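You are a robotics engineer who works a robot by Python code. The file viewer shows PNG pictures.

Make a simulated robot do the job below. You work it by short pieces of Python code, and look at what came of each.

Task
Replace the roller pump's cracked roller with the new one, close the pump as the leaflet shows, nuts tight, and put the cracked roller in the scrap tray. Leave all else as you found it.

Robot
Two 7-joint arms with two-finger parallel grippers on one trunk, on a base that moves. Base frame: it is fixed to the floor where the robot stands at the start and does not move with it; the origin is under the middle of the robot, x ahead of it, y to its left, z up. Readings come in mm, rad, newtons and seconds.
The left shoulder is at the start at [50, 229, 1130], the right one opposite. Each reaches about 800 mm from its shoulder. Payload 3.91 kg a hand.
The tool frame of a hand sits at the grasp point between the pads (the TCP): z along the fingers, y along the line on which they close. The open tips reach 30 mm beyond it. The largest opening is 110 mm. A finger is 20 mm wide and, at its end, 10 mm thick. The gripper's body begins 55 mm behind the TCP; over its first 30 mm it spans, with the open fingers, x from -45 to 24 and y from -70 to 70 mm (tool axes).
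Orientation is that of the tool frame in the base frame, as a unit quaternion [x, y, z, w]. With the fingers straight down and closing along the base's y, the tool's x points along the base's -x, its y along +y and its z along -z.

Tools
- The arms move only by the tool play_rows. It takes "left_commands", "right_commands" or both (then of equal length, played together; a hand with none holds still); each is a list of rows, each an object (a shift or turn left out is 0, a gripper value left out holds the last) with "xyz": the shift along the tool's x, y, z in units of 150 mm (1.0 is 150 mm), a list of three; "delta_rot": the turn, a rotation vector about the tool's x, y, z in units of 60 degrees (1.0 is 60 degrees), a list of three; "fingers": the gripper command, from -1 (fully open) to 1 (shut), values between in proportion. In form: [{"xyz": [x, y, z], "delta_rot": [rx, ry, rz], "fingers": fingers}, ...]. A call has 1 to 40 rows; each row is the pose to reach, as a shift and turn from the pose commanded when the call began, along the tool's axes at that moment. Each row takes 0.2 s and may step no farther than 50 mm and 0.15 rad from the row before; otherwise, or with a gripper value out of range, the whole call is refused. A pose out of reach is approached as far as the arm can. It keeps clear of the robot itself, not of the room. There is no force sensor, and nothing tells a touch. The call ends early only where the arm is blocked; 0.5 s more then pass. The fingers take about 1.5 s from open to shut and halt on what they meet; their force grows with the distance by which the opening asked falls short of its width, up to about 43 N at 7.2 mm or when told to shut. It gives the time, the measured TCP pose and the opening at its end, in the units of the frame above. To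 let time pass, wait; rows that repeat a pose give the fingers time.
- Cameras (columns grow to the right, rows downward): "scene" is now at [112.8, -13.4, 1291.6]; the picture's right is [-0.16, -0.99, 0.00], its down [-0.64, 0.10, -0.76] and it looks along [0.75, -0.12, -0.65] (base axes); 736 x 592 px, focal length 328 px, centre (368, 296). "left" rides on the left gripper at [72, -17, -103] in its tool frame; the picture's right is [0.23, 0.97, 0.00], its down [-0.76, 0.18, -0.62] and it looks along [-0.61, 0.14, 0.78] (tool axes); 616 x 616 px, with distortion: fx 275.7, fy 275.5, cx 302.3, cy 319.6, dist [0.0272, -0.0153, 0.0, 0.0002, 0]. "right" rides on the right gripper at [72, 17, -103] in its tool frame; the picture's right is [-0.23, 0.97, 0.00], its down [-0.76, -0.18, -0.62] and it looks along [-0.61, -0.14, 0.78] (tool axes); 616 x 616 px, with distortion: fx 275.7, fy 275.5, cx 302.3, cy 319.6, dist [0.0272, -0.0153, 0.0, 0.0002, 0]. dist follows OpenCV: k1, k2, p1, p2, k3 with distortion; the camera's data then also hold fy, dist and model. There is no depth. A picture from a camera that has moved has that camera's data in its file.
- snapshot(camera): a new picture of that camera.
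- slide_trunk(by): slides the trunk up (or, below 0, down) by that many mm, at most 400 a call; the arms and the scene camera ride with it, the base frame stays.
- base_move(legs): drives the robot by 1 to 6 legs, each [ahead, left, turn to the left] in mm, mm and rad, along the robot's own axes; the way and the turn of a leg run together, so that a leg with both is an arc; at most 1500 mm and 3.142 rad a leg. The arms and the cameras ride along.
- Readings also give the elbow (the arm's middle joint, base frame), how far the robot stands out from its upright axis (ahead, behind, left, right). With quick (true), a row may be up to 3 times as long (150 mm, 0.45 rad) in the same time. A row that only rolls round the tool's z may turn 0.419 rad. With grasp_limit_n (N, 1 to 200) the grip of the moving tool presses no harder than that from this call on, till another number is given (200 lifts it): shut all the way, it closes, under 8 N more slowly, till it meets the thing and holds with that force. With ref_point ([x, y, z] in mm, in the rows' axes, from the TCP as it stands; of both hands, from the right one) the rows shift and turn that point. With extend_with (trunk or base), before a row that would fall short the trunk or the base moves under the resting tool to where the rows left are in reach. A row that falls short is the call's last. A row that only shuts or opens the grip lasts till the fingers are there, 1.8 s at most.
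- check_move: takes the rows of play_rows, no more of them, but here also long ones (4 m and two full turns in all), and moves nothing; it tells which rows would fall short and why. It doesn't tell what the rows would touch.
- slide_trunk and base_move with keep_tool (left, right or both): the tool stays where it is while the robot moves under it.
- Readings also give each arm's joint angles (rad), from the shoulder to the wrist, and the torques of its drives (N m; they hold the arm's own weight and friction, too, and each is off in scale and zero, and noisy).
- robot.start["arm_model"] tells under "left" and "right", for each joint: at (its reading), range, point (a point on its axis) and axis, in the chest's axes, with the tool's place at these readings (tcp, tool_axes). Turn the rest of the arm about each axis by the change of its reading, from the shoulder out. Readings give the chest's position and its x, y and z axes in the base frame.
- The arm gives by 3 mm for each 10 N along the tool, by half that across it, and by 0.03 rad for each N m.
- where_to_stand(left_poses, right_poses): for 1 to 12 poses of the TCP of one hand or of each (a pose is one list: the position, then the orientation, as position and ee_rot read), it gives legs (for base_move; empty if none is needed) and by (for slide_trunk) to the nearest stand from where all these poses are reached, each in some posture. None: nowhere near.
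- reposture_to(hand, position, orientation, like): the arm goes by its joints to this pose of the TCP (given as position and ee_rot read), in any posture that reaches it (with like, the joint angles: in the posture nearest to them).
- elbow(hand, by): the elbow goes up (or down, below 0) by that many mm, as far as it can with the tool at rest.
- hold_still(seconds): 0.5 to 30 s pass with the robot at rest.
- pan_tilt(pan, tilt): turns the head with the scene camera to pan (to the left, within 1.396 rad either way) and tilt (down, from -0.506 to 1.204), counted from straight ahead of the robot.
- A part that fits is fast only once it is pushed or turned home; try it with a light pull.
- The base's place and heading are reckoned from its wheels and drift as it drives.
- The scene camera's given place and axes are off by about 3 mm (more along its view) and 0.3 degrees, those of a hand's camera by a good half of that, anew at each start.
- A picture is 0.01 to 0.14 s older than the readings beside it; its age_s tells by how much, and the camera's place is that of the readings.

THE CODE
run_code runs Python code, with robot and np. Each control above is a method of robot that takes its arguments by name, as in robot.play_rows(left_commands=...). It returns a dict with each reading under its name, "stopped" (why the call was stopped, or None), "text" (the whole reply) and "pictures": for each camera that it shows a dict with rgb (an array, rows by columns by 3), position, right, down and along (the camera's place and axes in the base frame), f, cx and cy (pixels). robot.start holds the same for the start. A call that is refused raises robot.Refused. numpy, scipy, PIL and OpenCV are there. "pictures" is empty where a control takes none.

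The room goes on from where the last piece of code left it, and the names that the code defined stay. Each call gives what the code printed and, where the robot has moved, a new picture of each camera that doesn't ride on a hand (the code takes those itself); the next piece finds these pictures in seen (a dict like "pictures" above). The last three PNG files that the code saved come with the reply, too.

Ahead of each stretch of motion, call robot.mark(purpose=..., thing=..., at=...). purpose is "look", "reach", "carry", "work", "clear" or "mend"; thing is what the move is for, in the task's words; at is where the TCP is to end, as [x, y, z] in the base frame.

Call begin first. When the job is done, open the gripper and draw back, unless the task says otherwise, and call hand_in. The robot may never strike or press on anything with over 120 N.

Request:
begin()

```text
The code runs in /workdir/runs/start0.
t: 0.0
left_position: [520.8, 247.6, 1156.4]
left_ee_rot: [0.0, 1.0, 0.0, 0.0]
left_width: 110.3
left_joint angles: [1.916, 0.642, -1.422, 1.246, -1.407, 1.991, -2.482]
left_joint torques: [17.48, -0.87, 5.19, -0.67, -0.07, -0.03, 0.07]
left_elbow: [294.5, 399.5, 1223.1]
right_position: [369.1, -194.5, 1141.2]
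right_ee_rot: [0.0, 1.0, 0.0, 0.001]
right_width: 110.1
right_joint angles: [1.838, 0.817, -1.204, 1.937, -1.166, 2.011, -1.895]
right_joint torques: [8.07, -0.34, 4.23, -1.59, -0.02, 0.03, -0.04]
right_elbow: [267.3, -443.2, 1194.5]
trunk travel left (down, up): [-350.0, 153.0]
robot x, y, heading: [-2.3, -2.0, -0.001]
stands out: [569.0, 295.0, 465.0, 510.0]
chest position: [-0.7, 0.2, 1129.7]
chest axes: [[1.0, 0.0, 0.0], [0.0, 1.0, 0.0], [0.0, 0.0, 1.0]]
head pan, tilt: [-0.159, 0.709]
at 0 s; pictures: scene
```

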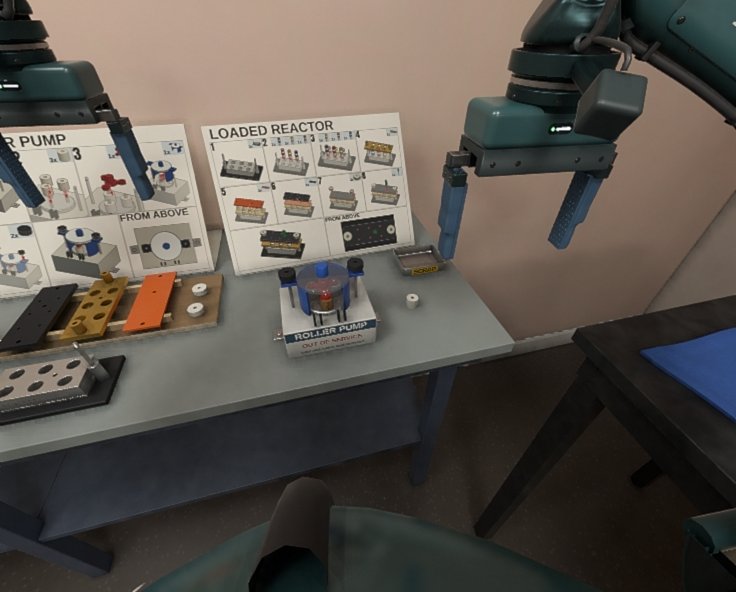

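```python
import numpy as np, cv2
from PIL import Image
print(robot.start.keys())
print(robot.start['arm_model'])
def sv(p,name,crop=None,scale=1):
    im=p['rgb'] if isinstance(p,dict) else p
    if crop is not None:
        x0,y0,x1,y1=crop; im=im[y0:y1,x0:x1]
    if scale!=1: im=cv2.resize(im,None,fx=scale,fy=scale,interpolation=cv2.INTER_CUBIC)
    Image.fromarray(im).save(name)
def snap(c):
    r=robot.snapshot(camera=c); return r['pictures'][c]
L=snap('left'); R=snap('right'); S=snap('scene')
for p in (L,R,S): print({k:v for k,v in p.items() if k!='rgb'})
sv(L,'l.png',scale=1.5); sv(R,'r.png',scale=1.5); sv(S,'s.png',(240,220,480,380),5)
```

```text
dict_keys(['stopped', 'text', 't', 'left_position', 'left_ee_rot', 'left_width', 'left_joint angles', 'left_joint torques', 'left_elbow', 'right_position', 'right_ee_rot', 'right_width', 'right_joint angles', 'right_joint torques', 'right_elbow', 'trunk travel left (down, up)', 'robot x, y, heading', 'stands out', 'chest position', 'chest axes', 'head pan, tilt', 'pictures', 'arm_model'])
{'left': {'at': [1.9155, 0.64211, -1.42192, 1.24582, -1.40726, 1.99142, -2.48116], 'range': [[-1.15192, 2.96706], [-0.40143, 2.56563], [-2.56563, 2.56563], [0.03491, 2.51327], [-2.86234, 2.86234], [-2.00713, 2.00713], [-3.00197, 3.00197]], 'point': [[50.0, 164.6, 0.0], [50.0, 229.0, 0.0], [120.1, 284.7, 25.2], [293.8, 398.8, 90.7], [374.1, 361.5, 132.8], [521.3, 247.4, 216.1], [521.2, 247.4, 161.1]], 'axis': [[0.0, -1.0, 0.0], [-0.3379, 0.0, 0.9412], [-0.7537, -0.5989, -0.2706], [0.4178, -0.1187, -0.9008], [-0.7214, 0.5593, -0.4083], [0.613, 0.7901, -0.0007], [0.0005, 0.0005, 1.0]], 'slides': [False, False, False, False, False, False, False], 'tcp': [521.2, 247.4, 26.1], 'tool_axes': [[-1.0, -0.0007, 0.0005], [-0.0007, 1.0, -0.0005],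 [-0.0005, -0.0005, -1.0]]}, 'right': {'at': [1.83713, 0.81699, -1.20358, 1.93766, -1.16605, 2.00992, -1.89473], 'range': [[-1.15192, 2.96706], [-0.40143, 2.56563], [-2.56563, 2.56563], [0.03491, 2.51327], [-2.86234, 2.86234], [-2.00713, 2.00713], [-3.00197, 3.00197]], 'point': [[50.0, -164.6, 0.0], [50.0, -229.0, 0.0], [111.4, -296.8, 16.7], [265.9, -442.2, 66.3], [309.9, -368.9, 114.3], [368.7, -193.9, 201.2], [368.7, -193.9, 146.2]], 'axis': [[0.0, -1.0, 0.0], [0.2631, 0.0, -0.9648], [0.6603, -0.7291, 0.1801], [-0.4981, -0.2457, 0.8316], [0.2879, 0.8578, 0.4258], [-0.948, 0.3183, -0.0002], [0.0005, 0.0006, -1.0]], 'slides': [False, False, False, False, False, False, False], 'tcp': [368.7, -193.8, 11.2], 'tool_axes': [[-1.0, -0.0001, -0.0005], [-0.0001, 1.0, 0.0006], [0.0005, 0.0006, -1.0]]}}
{'position': array([ 448.8,  230.4, 1258.9]), 'right': array([-2.283e-01,  9.736e-01, -9.000e-04]), 'down': array([0.7614, 0.1791, 0.6232]), 'along': array([ 0.6068,  0.1416, -0.7821]), 'f': 275.7, 'cx': 302.3, 'cy': 319.6, 'fy': 275.5, 'dist': array([ 0.0272, -0.0153,  0.    ,  0.0002,  0.    ]), 'model': 'radial', 'age_s': 0.108}
{'position': array([ 296. , -176.9, 1244.2]), 'right': array([0.2272, 0.9739, 0.0016]), 'down': array([ 0.7609, -0.1785,  0.6238]), 'along': array([ 0.6078, -0.1405, -0.7816]), 'f': 275.7, 'cx': 302.3, 'cy': 319.6, 'fy': 275.5, 'dist': array([ 0.0272, -0.0153,  0.    ,  0.0002,  0.    ]), 'model': 'radial', 'age_s': 0.091}
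{'position': array([ 112.8,  -13.4, 1291.6]), 'right': array([-0.1584, -0.9874,  0.    ]), 'down': array([-0.643 ,  0.1031, -0.7589]), 'along': array([ 0.7493, -0.1202, -0.6513]), 'f': 328.3, 'cx': 368.0, 'cy': 296.0, 'age_s': 0.088}
at 0 s; pictures: l.png, r.png, s.png
```

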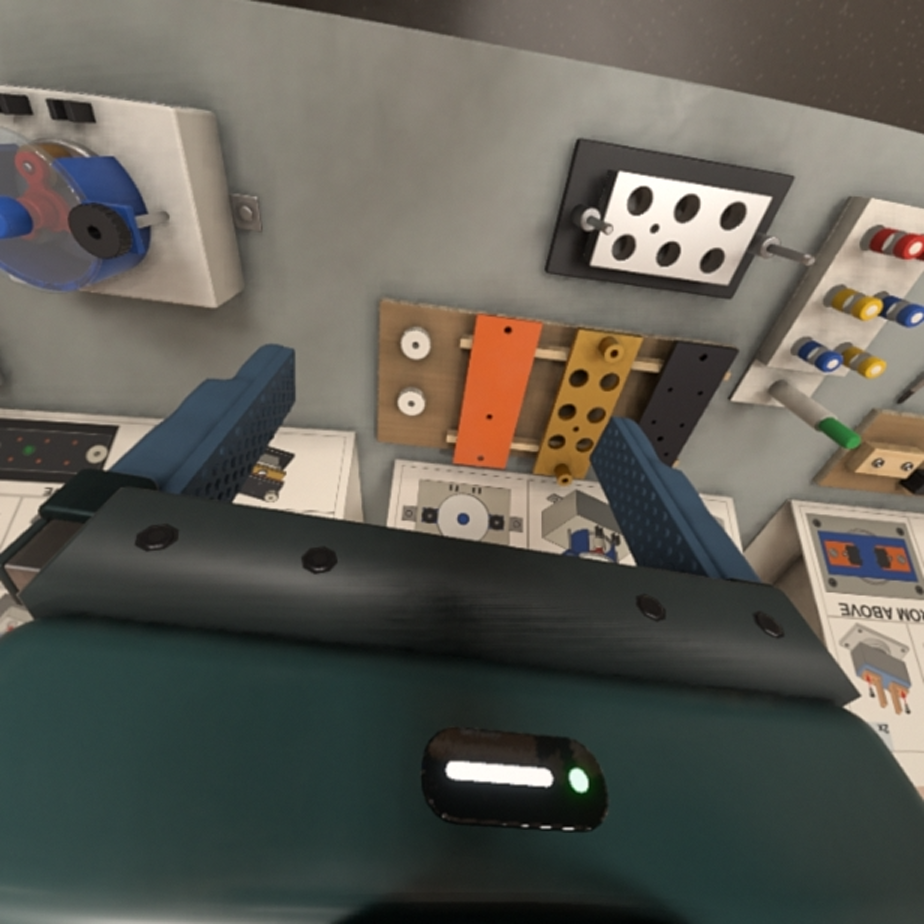

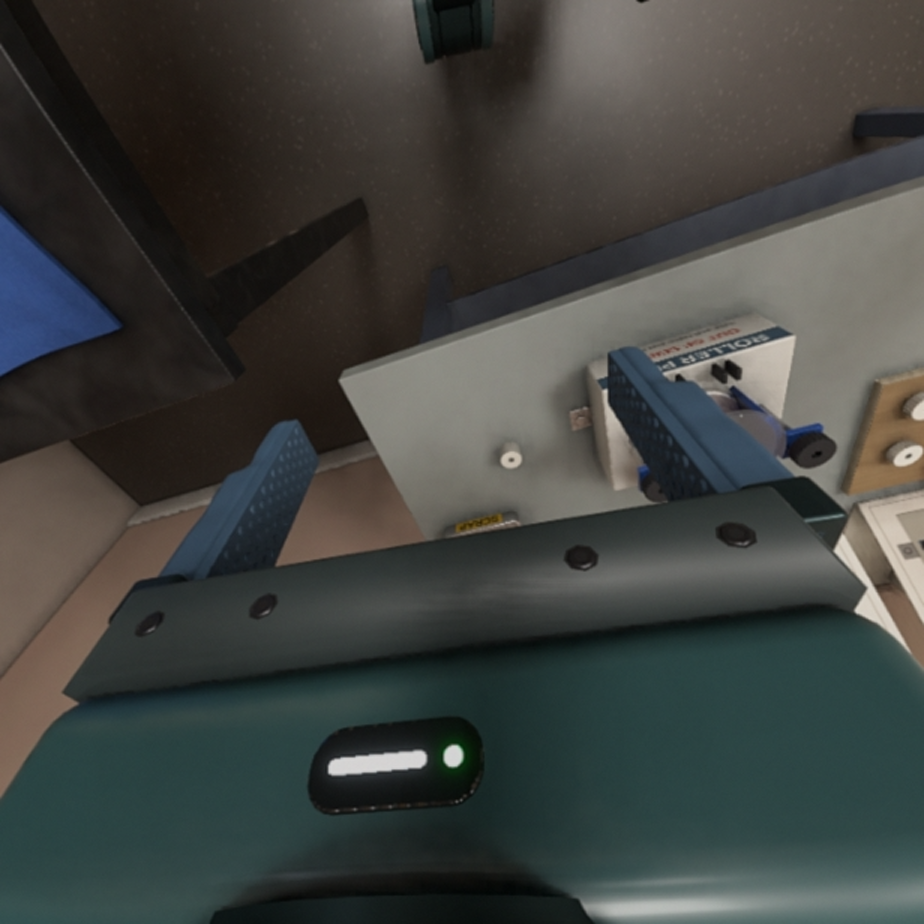

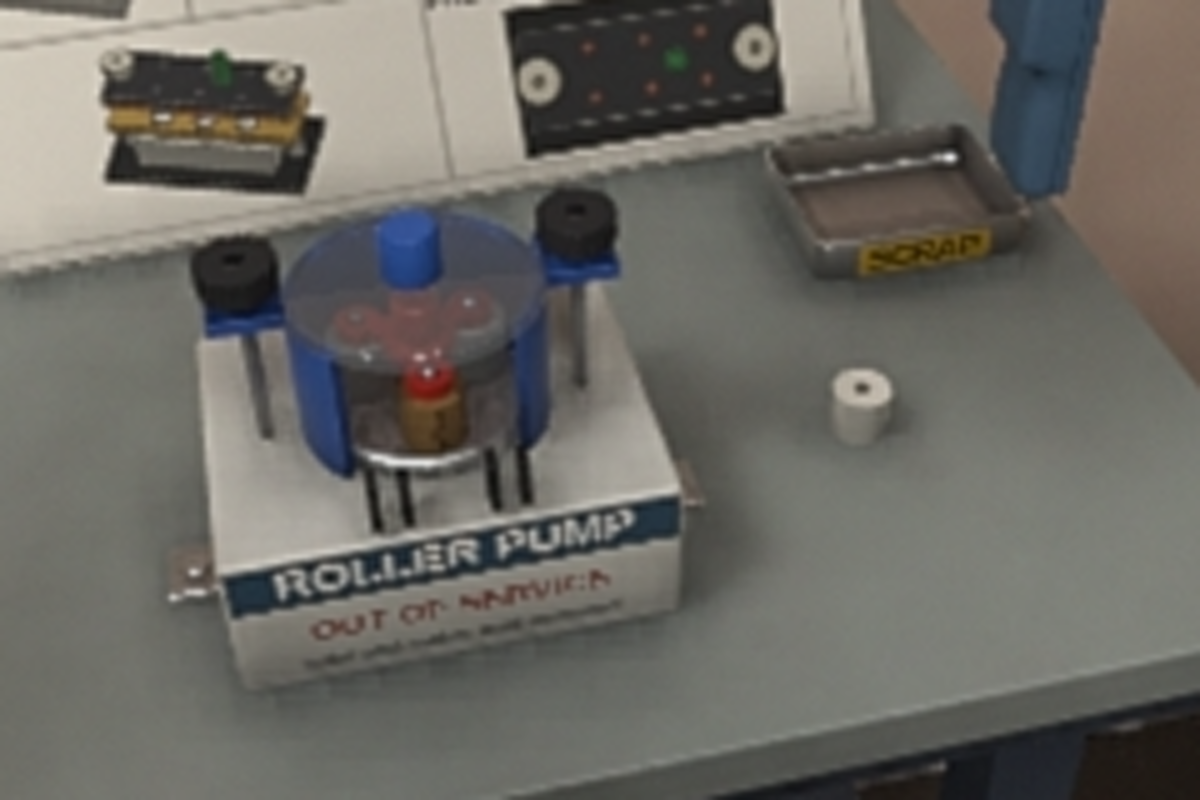

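```python
sv(S,'s.png',(0,110,240,310),5); sv(L,'l.png',(0,30,200,230),5)
```

```text
at 0 s; pictures: s.png, l.png
```

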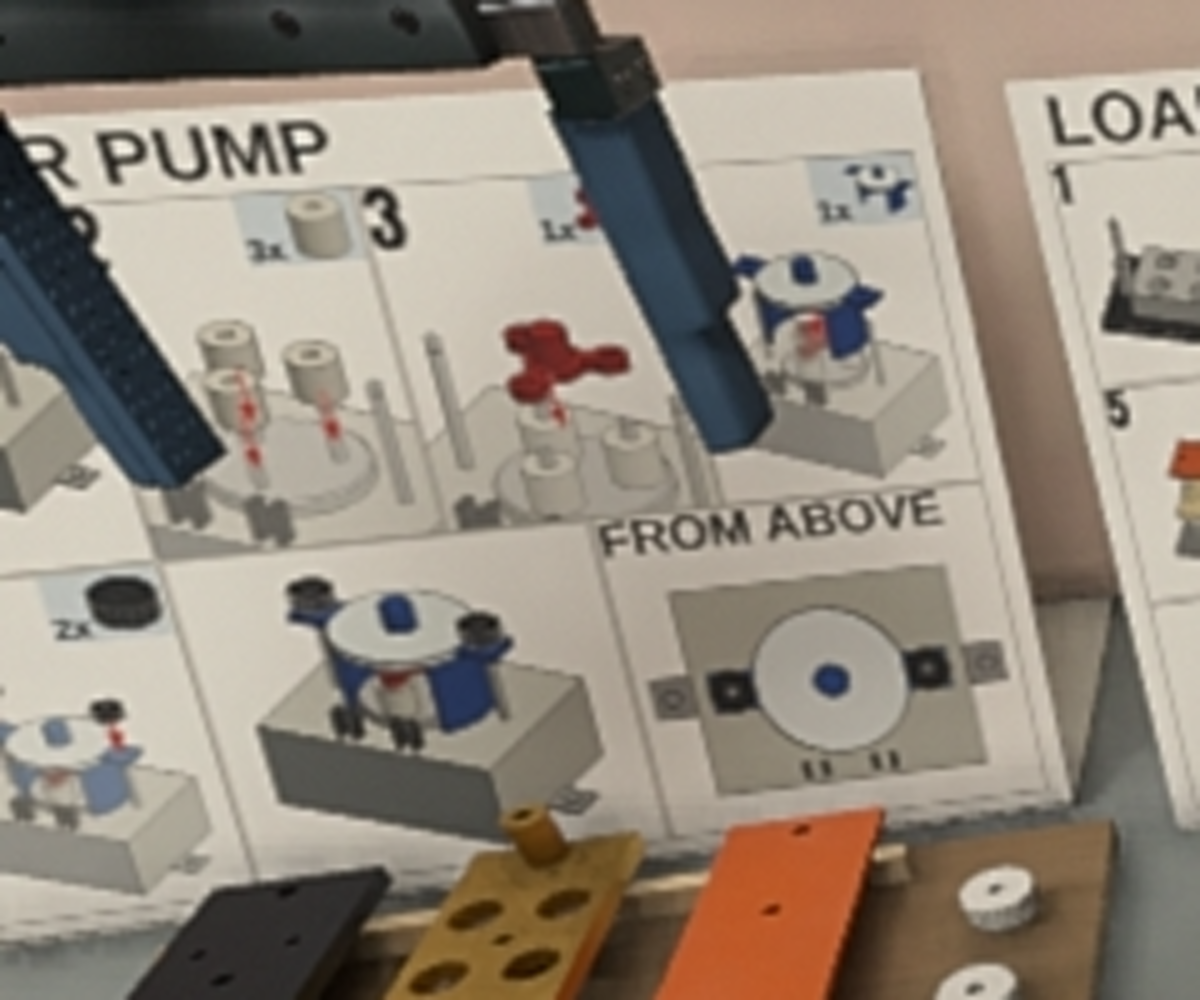

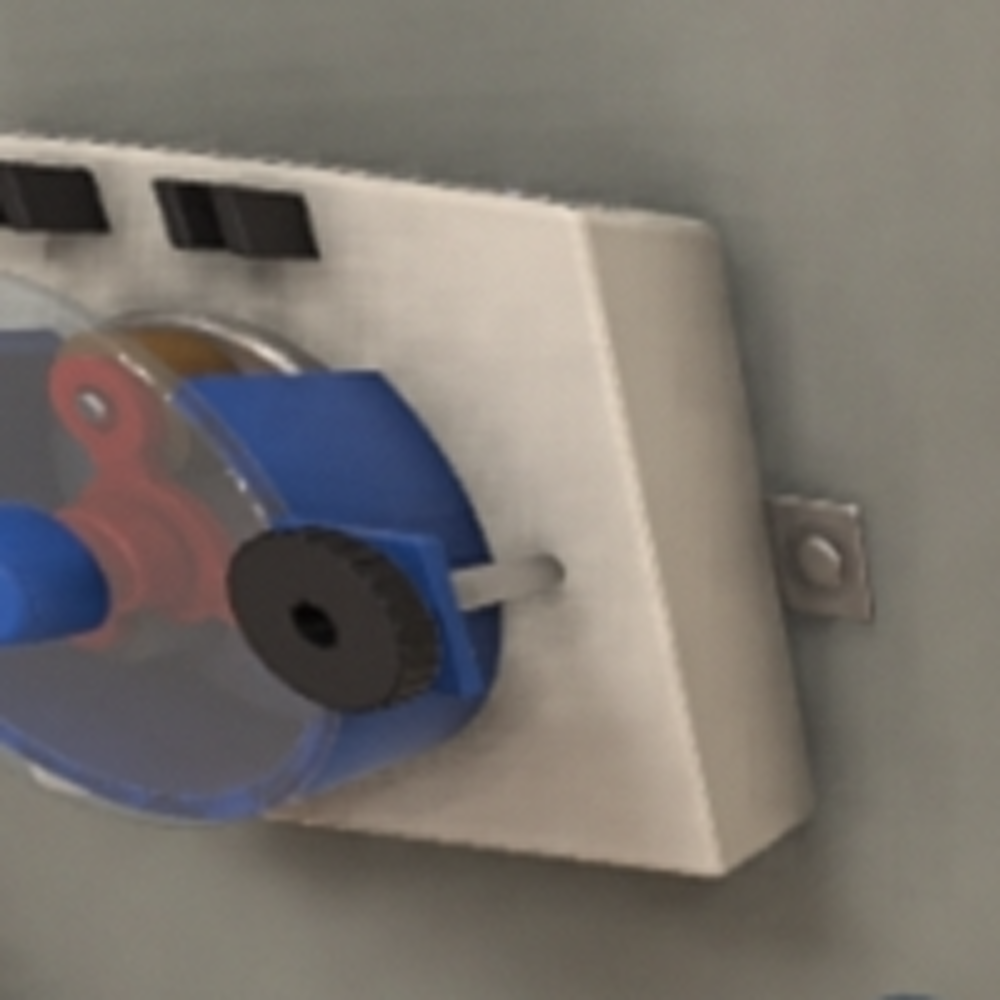

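```python
from scipy.spatial.transform import Rotation as Rot
from scipy.optimize import least_squares
np.set_printoptions(precision=2,suppress=True,linewidth=150)
def Kd(p):
    K=np.array([[p['f'],0,p['cx']],[0,p.get('fy',p['f']),p['cy']],[0,0,1.]])
    d=np.array(p.get('dist',np.zeros(5)),float)
    return K,d
def CR(p):
    M=np.array([p['right'],p['down'],p['along']],float).T
    u,s,vt=np.linalg.svd(M); return u@vt
def ray(p,uv):
    K,d=Kd(p)
    n=cv2.undistortPoints(np.array([[uv]],float),K,d)[0,0]
    v=CR(p)@np.array([n[0],n[1],1.]); return np.array(p['position'],float),v/np.linalg.norm(v)
def proj(p,X):
    K,d=Kd(p); X=np.atleast_2d(np.array(X,float))
    Xc=(X-np.array(p['position']))@CR(p)
    uv,_=cv2.projectPoints(Xc.reshape(-1,1,3),np.zeros(3),np.zeros(3),K,d)
    uv=uv.reshape(-1,2); return uv if len(uv)>1 else uv[0]
def onz(p,uv,z):
    o,v=ray(p,uv); return o+v*(z-o[2])/v[2]
def tri(obs):
    A=np.zeros((3,3));b=np.zeros(3)
    for p,uv in obs:
        o,v=ray(p,uv); M=np.eye(3)-np.outer(v,v); A+=M; b+=M@o
    X=np.linalg.solve(A,b)
    return X,[np.round(proj(p,X)-np.array(uv),1) for p,uv in obs]
def z2(crop,scale,uv): return ((uv[0]+.5)/scale-.5+crop[0],(uv[1]+.5)/scale-.5+crop[1])
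S0,L0,R0=S,L,R
cs=(240,220); cl=(0,30)
print('left nut top',tri([(S0,z2(cs,5,(233,260))),(L0,z2(cl,5,(315,625))),(R0,z2((0,0),1.5,(815,452)))]))
print('left bolt',tri([(S0,z2(cs,5,(195,572))),(L0,z2(cl,5,(820,558)))]))
print('box top front left',tri([(S0,z2(cs,5,(220,575))),(L0,z2(cl,5,(575,210))),(R0,z2((0,0),1.5,(795,335)))]))
print('box top front right',tri([(S0,z2(cs,5,(680,492))),(R0,z2((0,0),1.5,(598,380)))]))
print('box top back left',tri([(S0,z2(cs,5,(197,343))),(L0,z2(cl,5,(720,877)))]))
print('new roller top',tri([(S0,z2(cs,5,(862,387))),(R0,z2((0,0),1.5,(511,460)))]))
print('pin',tri([(S0,z2(cs,5,(428,372))),(L0,z2(cl,5,(92,405)))]))
print('left stud foot',tri([(S0,z2(cs,5,(267,436))),(L0,z2(cl,5,(550,572)))]))
print('table corner',tri([(S0,(514,346)),(R0,z2((0,0),1.5,(341,378)))]))
print('white nut',tri([(S0,(198.8,287.6)),(L0,z2((0,0),1.5,(411,404)))]))
sv(R0,'r.png',(300,190,616,370),4)
```

```text
left nut top (array([530.5 ,  44.54, 991.87]), [array([1. , 1.4]), array([ 0.3, -0. ]), array([2. , 1.7])])
left bolt (array([525.91,  78.7 , 866.71]), [array([ 0.1, -0.2]), array([ 0.3, -0.2])])
box top front left (array([470.2 ,  58.66, 918.87]), [array([0.8, 1. ]), array([-0.1,  0.7]), array([1.6, 0.5])])
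box top front right (array([476.59, -88.6 , 921.02]), [array([2.8, 2.8]), array([3.9, 3.2])])
box top back left (array([586.75,  71.56, 920.14]), [array([ 0.1, -0.1]), array([ 0.2, -0.1])])
new roller top (array([ 571.31, -174.37,  876.73]), [array([0.8, 0.8]), array([0.9, 0.8])])
pin (array([512.88,  -9.28, 957.24]), [array([-0.,  0.]), array([-0.1,  0. ])])
left stud foot (array([530.41,  45.91, 922.28]), [array([ 0.1, -0.1]), array([ 0.1, -0.1])])
table corner (array([ 449.7 , -329.98,  846.1 ]), [array([0.6, 0.2]), array([0.6, 0.3])])
white nut (array([652.38, 233.26, 888.66]), [array([-0.3,  0.3]), array([-0.5,  0.3])])
at 0 s; pictures: r.png
```

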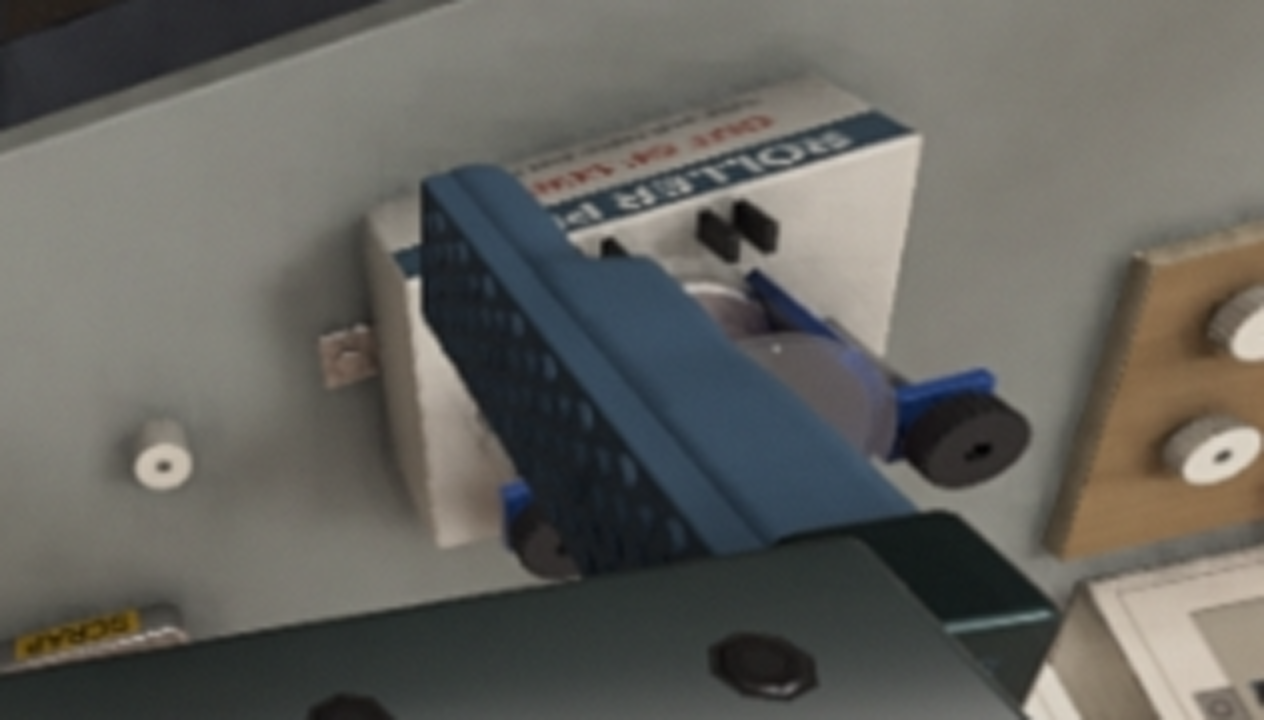

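```python
for n,uv,z in [('nutL',(233,260),992),('nutR',(577,208),992),('footL',(267,436),921),('footR',(581,383),921),('FL',(220,575),920),('FR',(680,492),920),('knob',(410,228),1000),('roller top',(862,387),882),('roller bottom',(858,425),860),('tray FL',(815,250),880),('tray FR',(1028,210),880),('tray BL',(765,148),880),('tray BR',(960,125),880),('box bottom FL',(245,690),860),('box bottom FR',(680,608),860)]:
    print(n,onz(S0,z2(cs,5,uv),z))
for n,uv in [('board FR',(217,326)),('board BR',(222,274)),('reactor FR',(109,404)),('reactor BR',(125,355)),('table corner',(514,346)),('edge',(0,454)),('edge2',(250,402)),('leaflet L',(236,277)),('leaflet R',(414,246)),('table back right',(415,219))]:
    print(n,onz(S0,uv,860))
for n,uv in [('board FR',(380,298)),('board BR',(378,442)),('reactor FR',(579,139)),('reactor BR',(546,272)),('edge',(300,13)),('edge2',(900,127))]:
    print('L',n,onz(L0,z2((0,0),1.5,uv),860))

AM=robot.start['arm_model']
def fk(hand,q,chest=np.array([-0.7,0.2,1129.7])):
    m=AM[hand]; Rm=np.eye(3); t=np.zeros(3); pts=[]
    for i in range(7):
        a=np.array(m['axis'][i]); a/=np.linalg.norm(a); pt=np.array(m['point'][i])
        pts.append(Rm@pt+t+chest)
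        Ri=Rot.from_rotvec(a*(q[i]-m['at'][i])).as_matrix()
        t=t+Rm@(pt-Ri@pt); Rm=Rm@Ri
    return Rm@np.array(m['tcp'])+t+chest, Rm@np.array(m['tool_axes']).T, pts
R_DOWN=np.array([[-1,0,0],[0,1,0],[0,0,-1.]])
def Rz(a): return Rot.from_euler('z',a).as_matrix()
def down(yaw): return Rz(yaw)@R_DOWN
def yaw_of(Rm): 
    M=Rm@R_DOWN.T; return np.arctan2(M[1,0]-M[0,1],M[0,0]+M[1,1])
last=robot.start
def meas(h,r=None):
    r=r or last
    return np.array(r[h+'_position'],float),Rot.from_quat(r[h+'_ee_rot']).as_matrix()
cmd={h:meas(h) for h in('left','right')}
grip={'left':-1.,'right':-1.}
def w2f(w): return float(np.clip(1-2*w/110.,-1,1))
print(robot.start['left_position'],robot.start['left_ee_rot'],robot.start['right_position'],robot.start['right_ee_rot'])
```

```text
nutL [534.14  46.11 992.  ]
nutR [545.15 -61.71 992.  ]
footL [531.69  46.21 921.  ]
footR [542.02 -60.85 921.  ]
FL [471.32  59.75 920.  ]
FR [484.63 -85.46 920.  ]
knob [ 531.06   -8.54 1000.  ]
roller top [ 567.87 -171.47  882.  ]
roller bottom [ 570.44 -172.52  860.  ]
tray FL [ 659.76 -175.58  880.  ]
tray FR [ 673.93 -274.87  880.  ]
tray BL [ 741.19 -171.72  880.  ]
tray BR [ 746.16 -266.68  880.  ]
box bottom FL [475.5   61.62 860.  ]
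box bottom FR [488.07 -86.99 860.  ]
board FR [570.02 192.26 860.  ]
board BR [733.04 210.88 860.  ]
reactor FR [430.29 318.45 860.  ]
reactor BR [524.3  331.37 860.  ]
table corner [ 439.78 -319.36  860.  ]
edge [374.93 426.58 860.  ]
edge2 [401.06 115.65 860.  ]
leaflet L [716.99 179.06 860.  ]
leaflet R [ 777.55 -234.38  860.  ]
table back right [ 913.01 -273.99  860.  ]
L board FR [567.74 189.02 860.  ]
L board BR [724.33 205.31 860.  ]
L reactor FR [423.54 319.17 860.  ]
L reactor BR [513.12 328.17 860.  ]
L edge [405.2  117.66 860.  ]
L edge2 [360.3  546.12 860.  ]
[520.8, 247.6, 1156.4] [0.0, 1.0, 0.0, 0.0] [369.1, -194.5, 1141.2] [0.0, 1.0, 0.0, 0.001]
at 0 s; pictures: none, as the robot has not moved
```

```python
from scipy.spatial.transform import Slerp
def rows_from(h,poses,fing=None,base=None):
    p0,R0_=base or cmd[h]; rows=[]
    for i,(p,Rm) in enumerate(poses):
        row={'xyz':(R0_.T@(np.array(p)-p0)/150.).tolist(),'delta_rot':None}
        rv=Rot.from_matrix(R0_.T@Rm).as_rotvec()
        if i>0 and np.linalg.norm(rv)>1e-9:
            n=np.linalg.norm(rv); cands=[rv*(n+2*np.pi*k)/n for k in(-2,-1,0,1,2)]
            rv=min(cands,key=lambda c:np.linalg.norm(c-prev))
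        prev=rv
        row['delta_rot']=(rv/(np.pi/3)).tolist()
        if fing is not None and fing[i] is not None: row['fingers']=float(fing[i])
        rows.append(row)
    return rows
def dense(start,wps,blend=25):
    # wps: list of (p,yaw); tool straight down. returns dense array [x,y,z,yaw,waypoint index]
    P=[np.r_[start[0],start[1],0]]+[np.r_[np.array(p,float),y,i+1] for i,(p,y) in enumerate(wps)]
    out=[P[0]]; cur=P[0]
    for i in range(1,len(P)):
        if i<len(P)-1:
            a,b,c=P[i-1],P[i],P[i+1]
            la=np.linalg.norm((b-a)[:3]); lc=np.linalg.norm((c-b)[:3])
            bl=blend[i-1] if isinstance(blend,(list,tuple)) else blend
            s=b+(a-b)*min(.5,bl/max(la,1e-6)); e=b+(c-b)*min(.5,bl/max(lc,1e-6))
            out+= [cur+(s-cur)*t for t in np.linspace(0,1,60)[1:]]
            out+= [(1-t)**2*s+2*t*(1-t)*b+t*t*e for t in np.linspace(0,1,40)[1:]]
            cur=e
        else: out+=[cur+(P[i]-cur)*t for t in np.linspace(0,1,60)[1:]]
    return np.array(out)
def timed(D,v=42,w=0.14,acc=0.45,n=None):
    # v may be a list with one top speed (mm/row) per leg
    leg=np.clip(np.ceil(D[1:,4]-1e-9).astype(int)-1,0,None)
    vv=np.array([v[min(k,len(v)-1)] for k in leg],float) if isinstance(v,(list,tuple)) else np.full(len(leg),float(v))
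    dp=np.linalg.norm(np.diff(D[:,:3],axis=0),axis=1); dy=np.abs(np.diff(D[:,3]))
    ds=np.maximum(np.maximum(dp/45.,dy/w),1e-9)
    lim=ds/np.maximum(np.maximum(dp/vv,dy/w),1e-9)
    sp=np.r_[0,np.minimum(lim[:-1],lim[1:]),0]
    for i in range(1,len(sp)): sp[i]=min(sp[i],np.sqrt(sp[i-1]**2+2*acc*ds[i-1]))
    for i in range(len(sp)-2,-1,-1): sp[i]=min(sp[i],np.sqrt(sp[i+1]**2+2*acc*ds[i]))
    T=np.r_[0,np.cumsum(2*ds/np.maximum(sp[1:]+sp[:-1],1e-9))]
    N=max(int(np.ceil(T[-1])),1,n or 1)
    ts=np.linspace(0,T[-1],N+1)[1:]
    return np.array([np.interp(ts,T,D[:,k]) for k in range(5)]).T
YAW={h:yaw_of(cmd[h][1]) for h in cmd}
def plan(h,wps,blend=25,v=42,w=0.14,acc=0.45,n=None):
    return timed(dense((cmd[h][0],YAW[h]),wps,blend),v,w,acc,n)
def report(r,hs=('left','right')):
    if r.get('stopped'): print('STOPPED:',r['stopped'])
    for h in hs:
        p,Rm=meas(h,r); e=Rot.from_matrix(Rm@cmd[h][1].T).as_rotvec()
        print(f"t={r['t']:.1f}",h,'p',p,'dev',p-cmd[h][0],'rotdev(mrad)',e*1000,'yaw %.3f'%YAW[h],'w',r[h+'_width'],'\n    q',np.array(r[h+'_joint angles']),'tq',np.array(r[h+'_joint torques']))
def play(tr,fing=None,quiet=False,**kw):
    # tr: {hand: array of [x,y,z,yaw,..]}; fing: {hand: {row: value}}
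    global last
    N=max(len(t) for t in tr.values()); args={}
    for h,t in tr.items():
        t=np.vstack([t]+[t[-1:]]*(N-len(t))); tr[h]=t
        f=[None]*N
        for k,val in ((fing or {}).get(h,{})).items(): f[k]=val
        args[h+'_commands']=rows_from(h,[(x[:3],down(x[3])) for x in t],f)
    r=robot.play_rows(**args,**kw); last=r
    for h,t in tr.items():
        cmd[h]=(t[-1,:3].copy(),down(t[-1,3])); YAW[h]=t[-1,3]
    if not quiet or r.get('stopped'): report(r,tuple(tr))
    if r.get('stopped'): print(r['text']); raise RuntimeError('stopped')
    return r
def check(h,wps):
    t=plan(h,wps,w=0.4,v=80,blend=1)
    t=t[np.unique(np.linspace(0,len(t)-1,min(len(t),40)).round().astype(int))]
    r=robot.check_move(**{h+'_commands':rows_from(h,[(x[:3],down(x[3])) for x in t])})
    print(len(t),'rows; yaws',t[:,3]); print(r['text'])
check('left',[((532,46,1060),-0.7),((532,46,1012),-0.7),((532,46,1012),4.9)])
check('right',[((542,-61,1060),-1.0),((542,-61,1012),-3.9),((542,-61,1012),1.2)])
```

```text
21 rows; yaws [-0.03 -0.12 -0.28 -0.5  -0.7  -0.61 -0.21  0.18  0.58  0.98  1.37  1.77  2.17  2.57  2.96  3.36  3.76  4.15  4.54  4.81  4.9 ]
every row is in reach
27 rows; yaws [-0.04 -0.16 -0.36 -0.65 -0.91 -1.22 -1.6  -1.99 -2.37 -2.76 -3.15 -3.53 -3.76 -3.38 -2.99 -2.6  -2.22 -1.83 -1.44 -1.06 -0.67 -0.29  0.1   0.49
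  0.86  1.12  1.2 ]
right hand would fall short: row 26, 27 (row 26: joint 7 at its end (1 is at the shoulder); short by 1.0 mm and 0.297 rad; another posture of the arm reaches the last pose; with extend_with the robot looks for a place from which the rows are in reach)
at 0 s; pictures: scene
```

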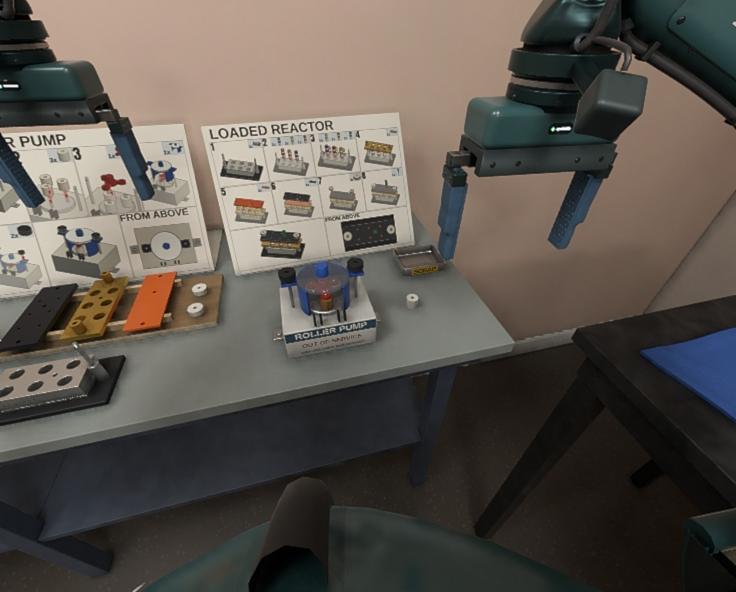

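```python
robot.mark(purpose='reach',thing='left nut',at=[532,46,1055])
t=plan('left',[((532,60,1110),-0.5),((532,46,1055),-0.6)],blend=50)
print(len(t))
r=play({'left':t},{'left':{0:w2f(52)}})
L1=snap('left'); S1=snap('scene')
robot.mark(purpose='look',thing='leaflet',at=[532,46,1055])
r=robot.pan_tilt(pan=0.35,tilt=0.6); last=r
S2=snap('scene')
sv(L1,'l.png',scale=1.6); sv(S1,'s1.png',scale=1.5)
```

```text
8
t=2.1 left p [ 533.7   44.7 1053.8] dev [ 1.7 -1.3 -1.2] rotdev(mrad) [-1.91  0.59  5.21] yaw -0.600 w 52.2 
    q [ 1.84  0.22 -1.64  1.17 -1.32  1.67 -2.78] tq [19.33  1.21  5.53 -0.96 -0.05 -0.04  0.08]
at 3 s; pictures: scene, l.png, s1.png
```

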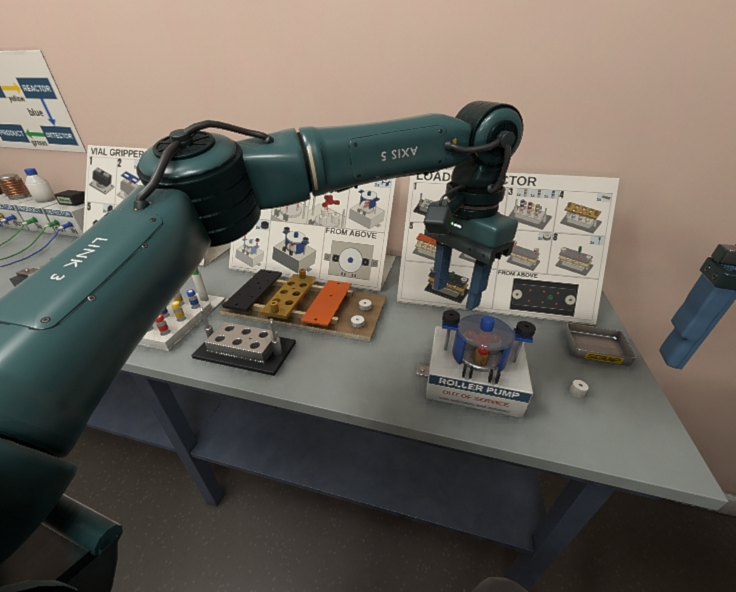

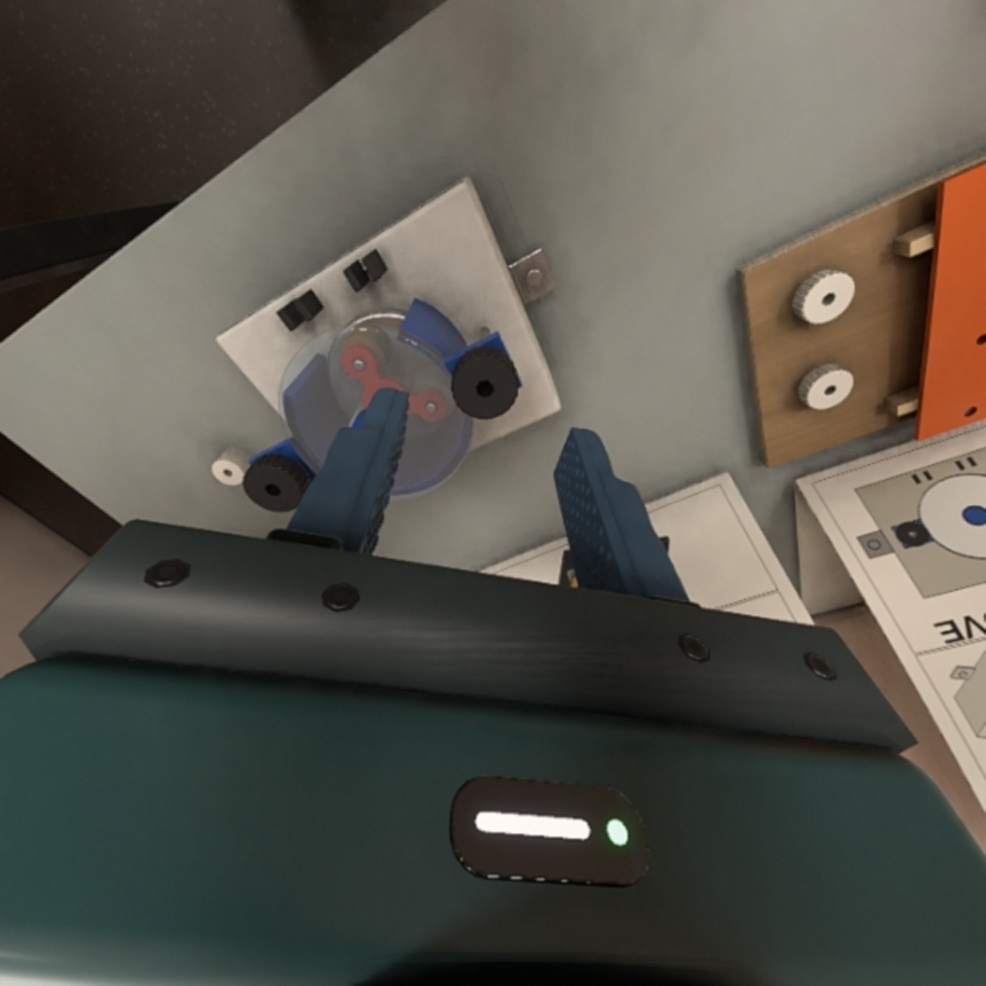

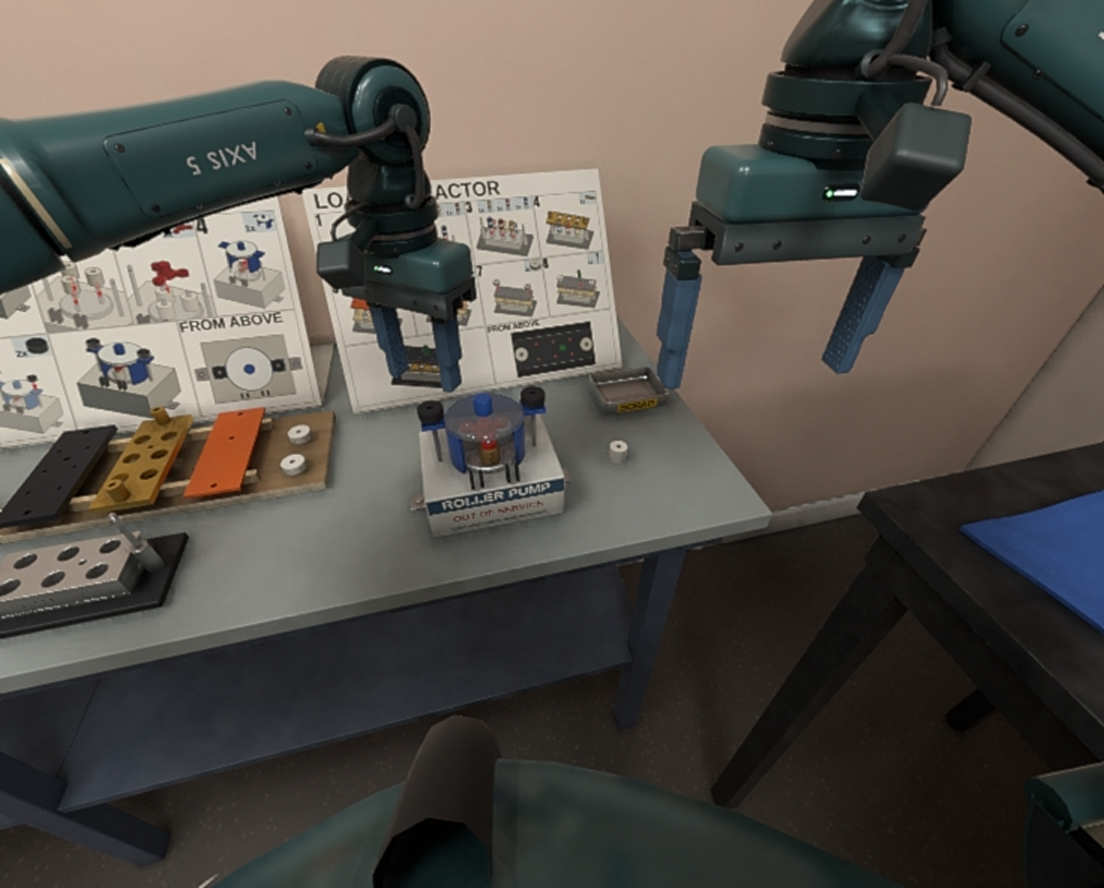

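```python
sv(S1,'a.png',(0,120,230,310),5); sv(S2,'b.png',(215,170,405,290),6); sv(L1,'c.png',(120,100,370,340),5)
print(r['text'])
print(L1['position'],L1['age_s'])
```

```text
t: 3.4
left_position: [533.7, 44.7, 1053.8]
left_ee_rot: [0.292, 0.956, -0.001, -0.002]
left_width: 52.2
left_joint angles: [1.841, 0.22, -1.635, 1.169, -1.323, 1.67, -2.782]
left_joint torques: [19.26, 0.69, 5.38, -1.36, -0.05, -0.01, 0.06]
left_elbow: [343.0, 278.6, 1210.0]
right_position: [369.1, -194.5, 1141.2]
right_ee_rot: [0.0, 1.0, 0.0, 0.001]
right_width: 110.1
right_joint angles: [1.838, 0.817, -1.204, 1.937, -1.166, 2.011, -1.895]
right_joint torques: [8.41, -0.69, 4.34, -1.95, -0.02, 0.01, -0.03]
right_elbow: [267.3, -443.2, 1194.5]
trunk travel left (down, up): [-350.0, 153.0]
robot x, y, heading: [-2.3, -2.0, -0.001]
stands out: [585.0, 295.0, 341.0, 510.0]
chest position: [-0.7, 0.2, 1129.5]
chest axes: [[1.0, 0.0, 0.0], [0.0, 1.0, 0.0], [0.0, 0.0, 1.0]]
head pan, tilt: [0.349, 0.6]
[ 465.    71.2 1157.5] 0.082
at 3 s; pictures: a.png, b.png, c.png
```

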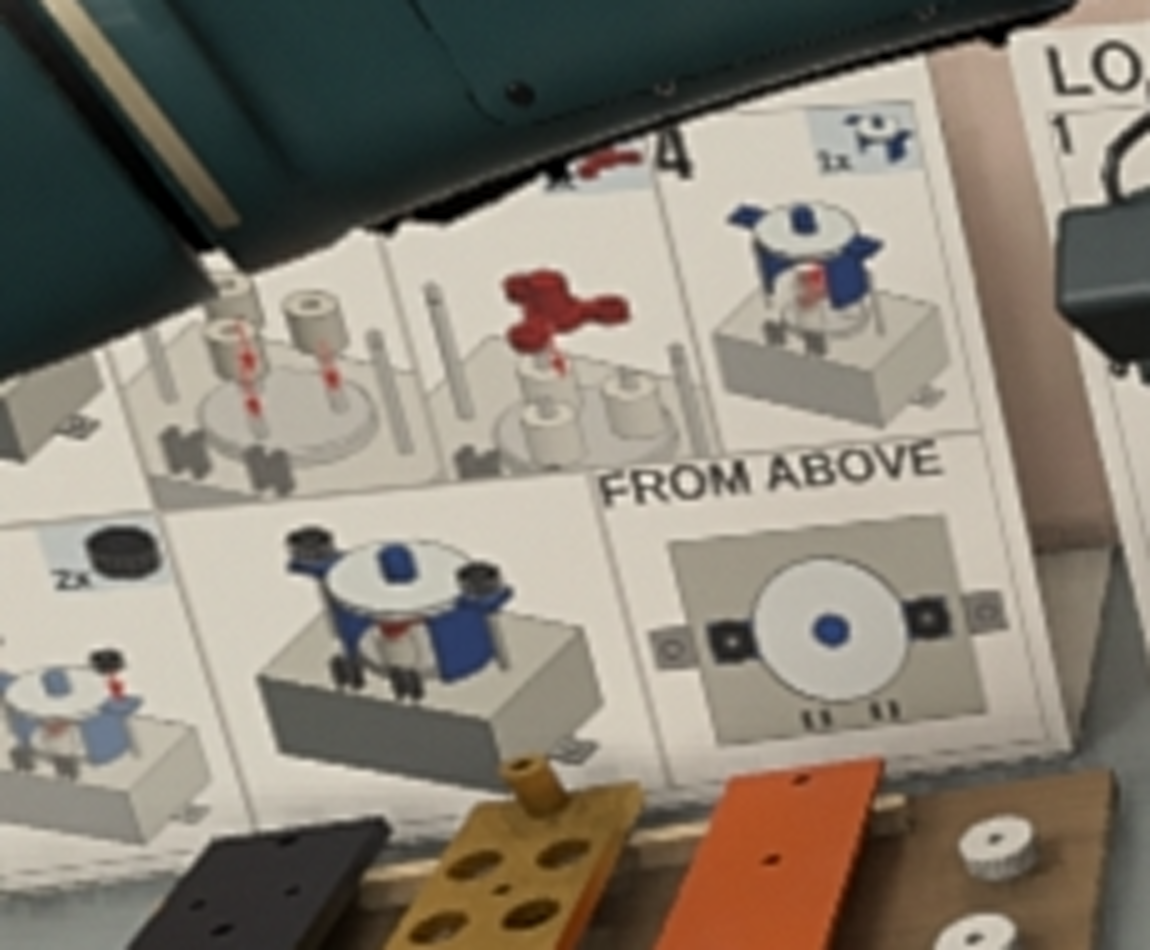

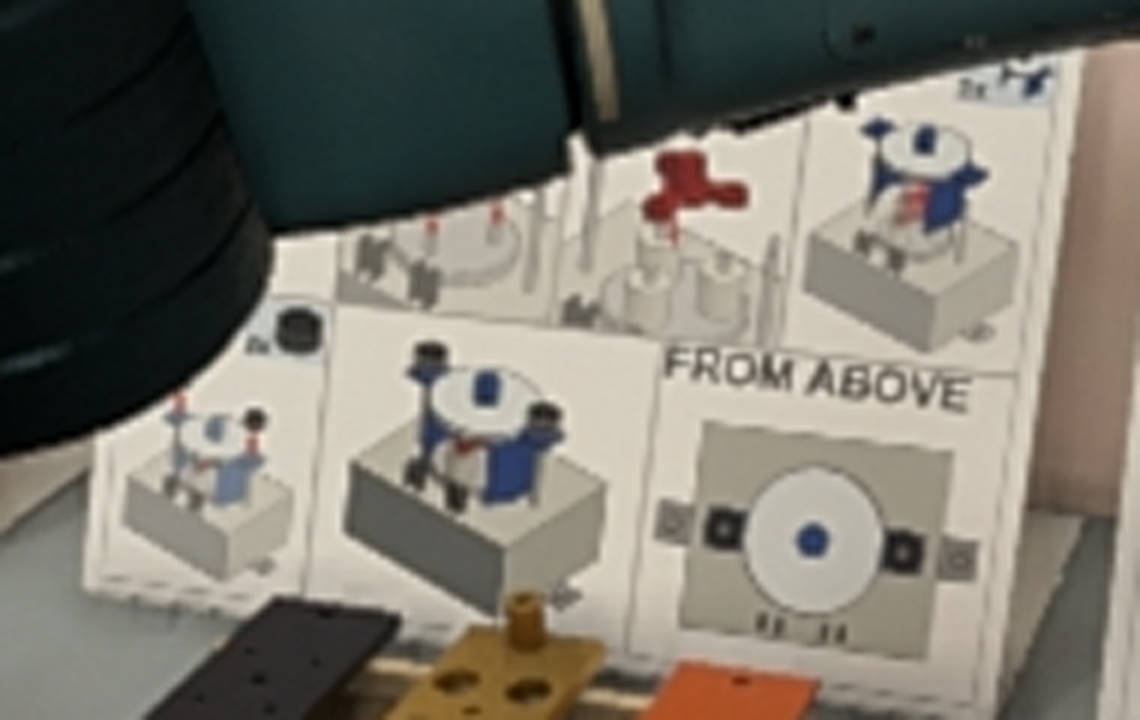

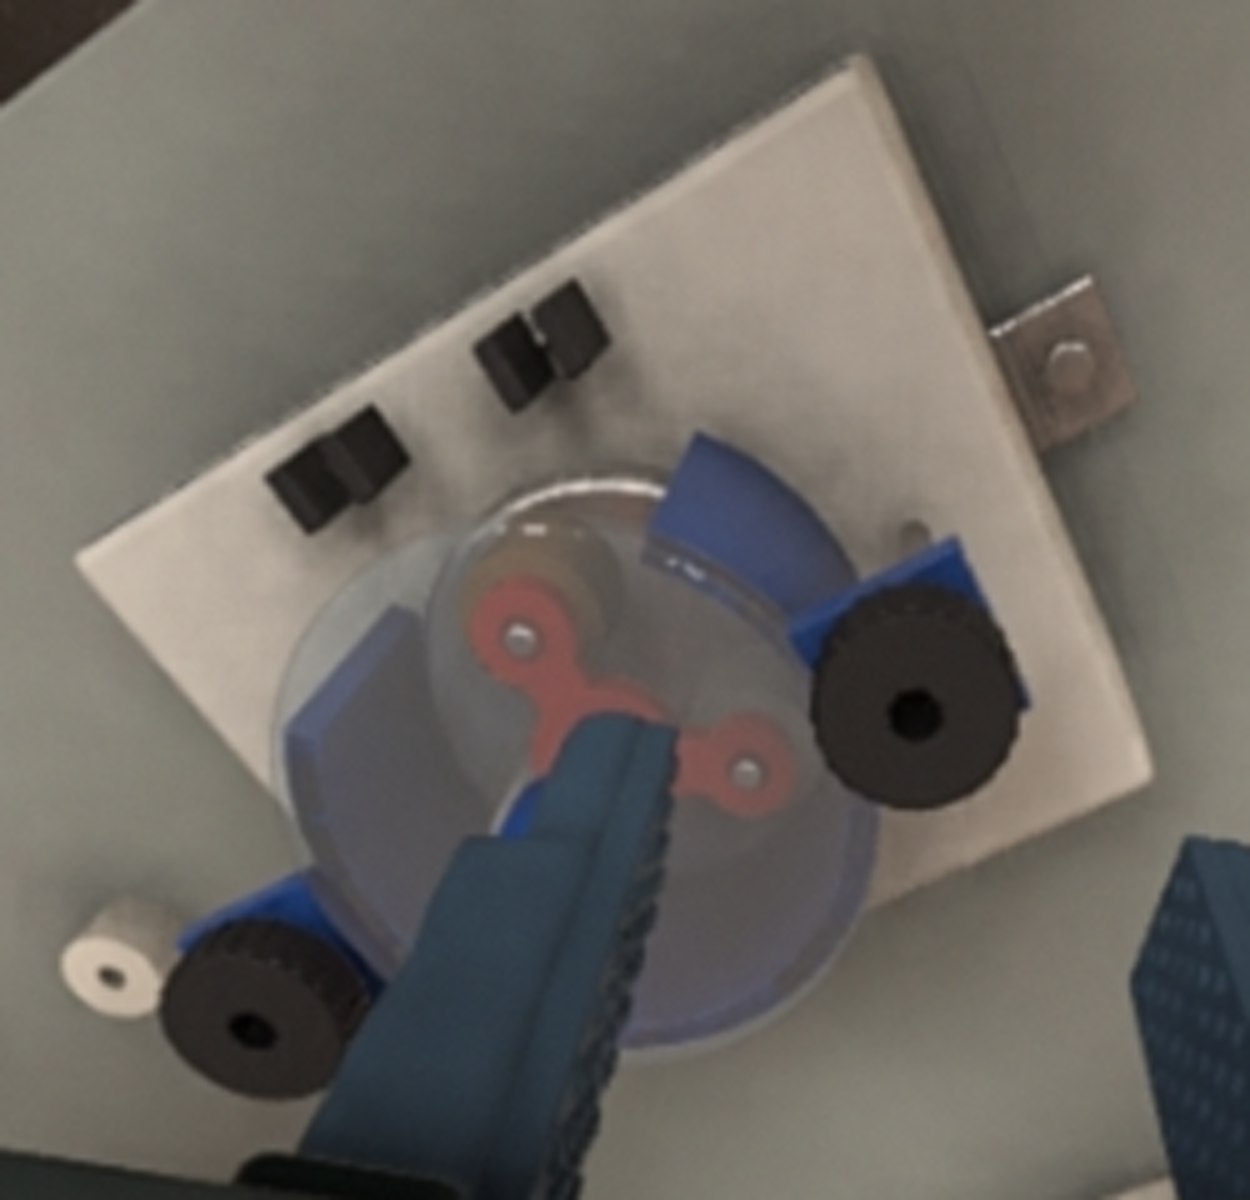

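```python
c1=(120,100)
T=lambda n,o: print(n,*tri(o))
T('nutL',[(L0,z2(cl,5,(315,625))),(L1,z2(c1,5,(915,715)))])
T('nutL+S',[(L0,z2(cl,5,(315,625))),(L1,z2(c1,5,(915,715))),(S0,z2(cs,5,(233,260)))])
T('nutR',[(L1,z2(c1,5,(253,1030))),(S0,z2(cs,5,(577,208)))])
T('pin front',[(L0,z2(cl,5,(92,405))),(L1,z2(c1,5,(520,640)))])
T('bolt',[(L0,z2(cl,5,(820,558))),(L1,z2(c1,5,(1068,367)))])
T('FL',[(L0,z2(cl,5,(575,210))),(L1,z2(c1,5,(858,62)))])
T('BL',[(L0,z2(cl,5,(720,877))),(L1,z2(c1,5,(1150,775)))])
T('FR',[(S0,z2(cs,5,(680,492))),(L1,z2(c1,5,(76,560)))])
T('ear front outer top',[(L0,z2(cl,5,(437,538))),(L1,z2(c1,5,(957,540)))])
T('ear back outer top',[(L0,z2(cl,5,(463,697))),(L1,z2(c1,5,(1029,705)))])
T('roller',[(S0,z2(cs,5,(862,387))),(L1,z2(c1,5,(112,976)))])
T('white nut',[(L0,z2((0,0),1.5,(411,404))),(L1,z2((0,0),1.6,(832,391)))])
T('board FR',[(L0,z2((0,0),1.5,(380,298))),(L1,z2((0,0),1.6,(738,270)))])
def circ(c,r,n=72):
    a=np.linspace(0,2*np.pi,n); return np.c_[c[0]+r*np.cos(a),c[1]+r*np.sin(a),np.full(n,c[2])]
def overlay(p,crop,scale,circles=(),pts=(),name=None,gamma=1):
    x0,y0,x1,y1=crop; im=p['rgb'][y0:y1,x0:x1]
    if gamma!=1: im=(255*(im/255.)**gamma).astype(np.uint8)
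    im=cv2.resize(im,None,fx=scale,fy=scale,interpolation=cv2.INTER_CUBIC)
    f=lambda uv:((np.atleast_2d(uv)-[x0,y0]+.5)*scale-.5)
    for c,r in circles:
        for q in f(proj(p,circ(c,r,48))): cv2.circle(im,tuple(int(round(v)) for v in q),1,(0,255,0),-1)
    for X in pts:
        q=f(proj(p,X))[0]; cv2.drawMarker(im,tuple(int(round(v)) for v in q),(255,255,0),cv2.MARKER_CROSS,14,1)
    if name: Image.fromarray(im).save(name)
    return im
X,_=tri([(L0,z2(cl,5,(315,625))),(L1,z2(c1,5,(915,715)))])
cc=[(X,14),(X-[0,0,14],14),(X,3)]
a=overlay(L0,(30,120,120,190),10,cc,gamma=.6); b=overlay(L1,(260,200,350,270),10,cc,gamma=.6)
Image.fromarray(np.hstack([a,b])).save('a.png')
```

```text
nutL [529.    46.93 995.39] [array([ 0.1, -0.6]), array([0.1, 0.8])]
nutL+S [529.42  46.24 994.81] [array([-0.2, -0.4]), array([-0.7,  1.4]), array([-0.5,  0.3])]
nutR [540.08 -60.53 994.5 ] [array([-0.8,  1.3]), array([-0.4,  0.6])]
pin front [512.25  -7.99 958.69] [array([-0. , -0.4]), array([0.2, 0.4])]
bolt [525.52  78.99 868.18] [array([ 0. , -0.3]), array([0.1, 0.4])]
FL [468.86  61.82 924.91] [array([-0.1, -0.7]), array([0.3, 0.8])]
BL [585.48  71.98 920.44] [array([ 0.3, -1. ]), array([0.1, 1.3])]
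FR [483.52 -85.05 920.86] [array([-0.1,  0.1]), array([-0.2,  0.3])]
ear front outer top [516.53  57.3  975.89] [array([ 0. , -0.1]), array([0. , 0.1])]
ear back outer top [539.36  59.33 980.6 ] [array([ 0.2, -1. ]), array([0.2, 1.3])]
roller [ 566.09 -170.51  882.83] [array([-0.2,  0.3]), array([-0.3,  0.5])]
white nut [649.82 233.96 891.2 ] [array([ 0.1, -0.3]), array([-0. ,  0.5])]
board FR [564.56 190.01 869.03] [array([ 0.1, -0.4]), array([0. , 0.6])]
at 3 s; pictures: a.png
```

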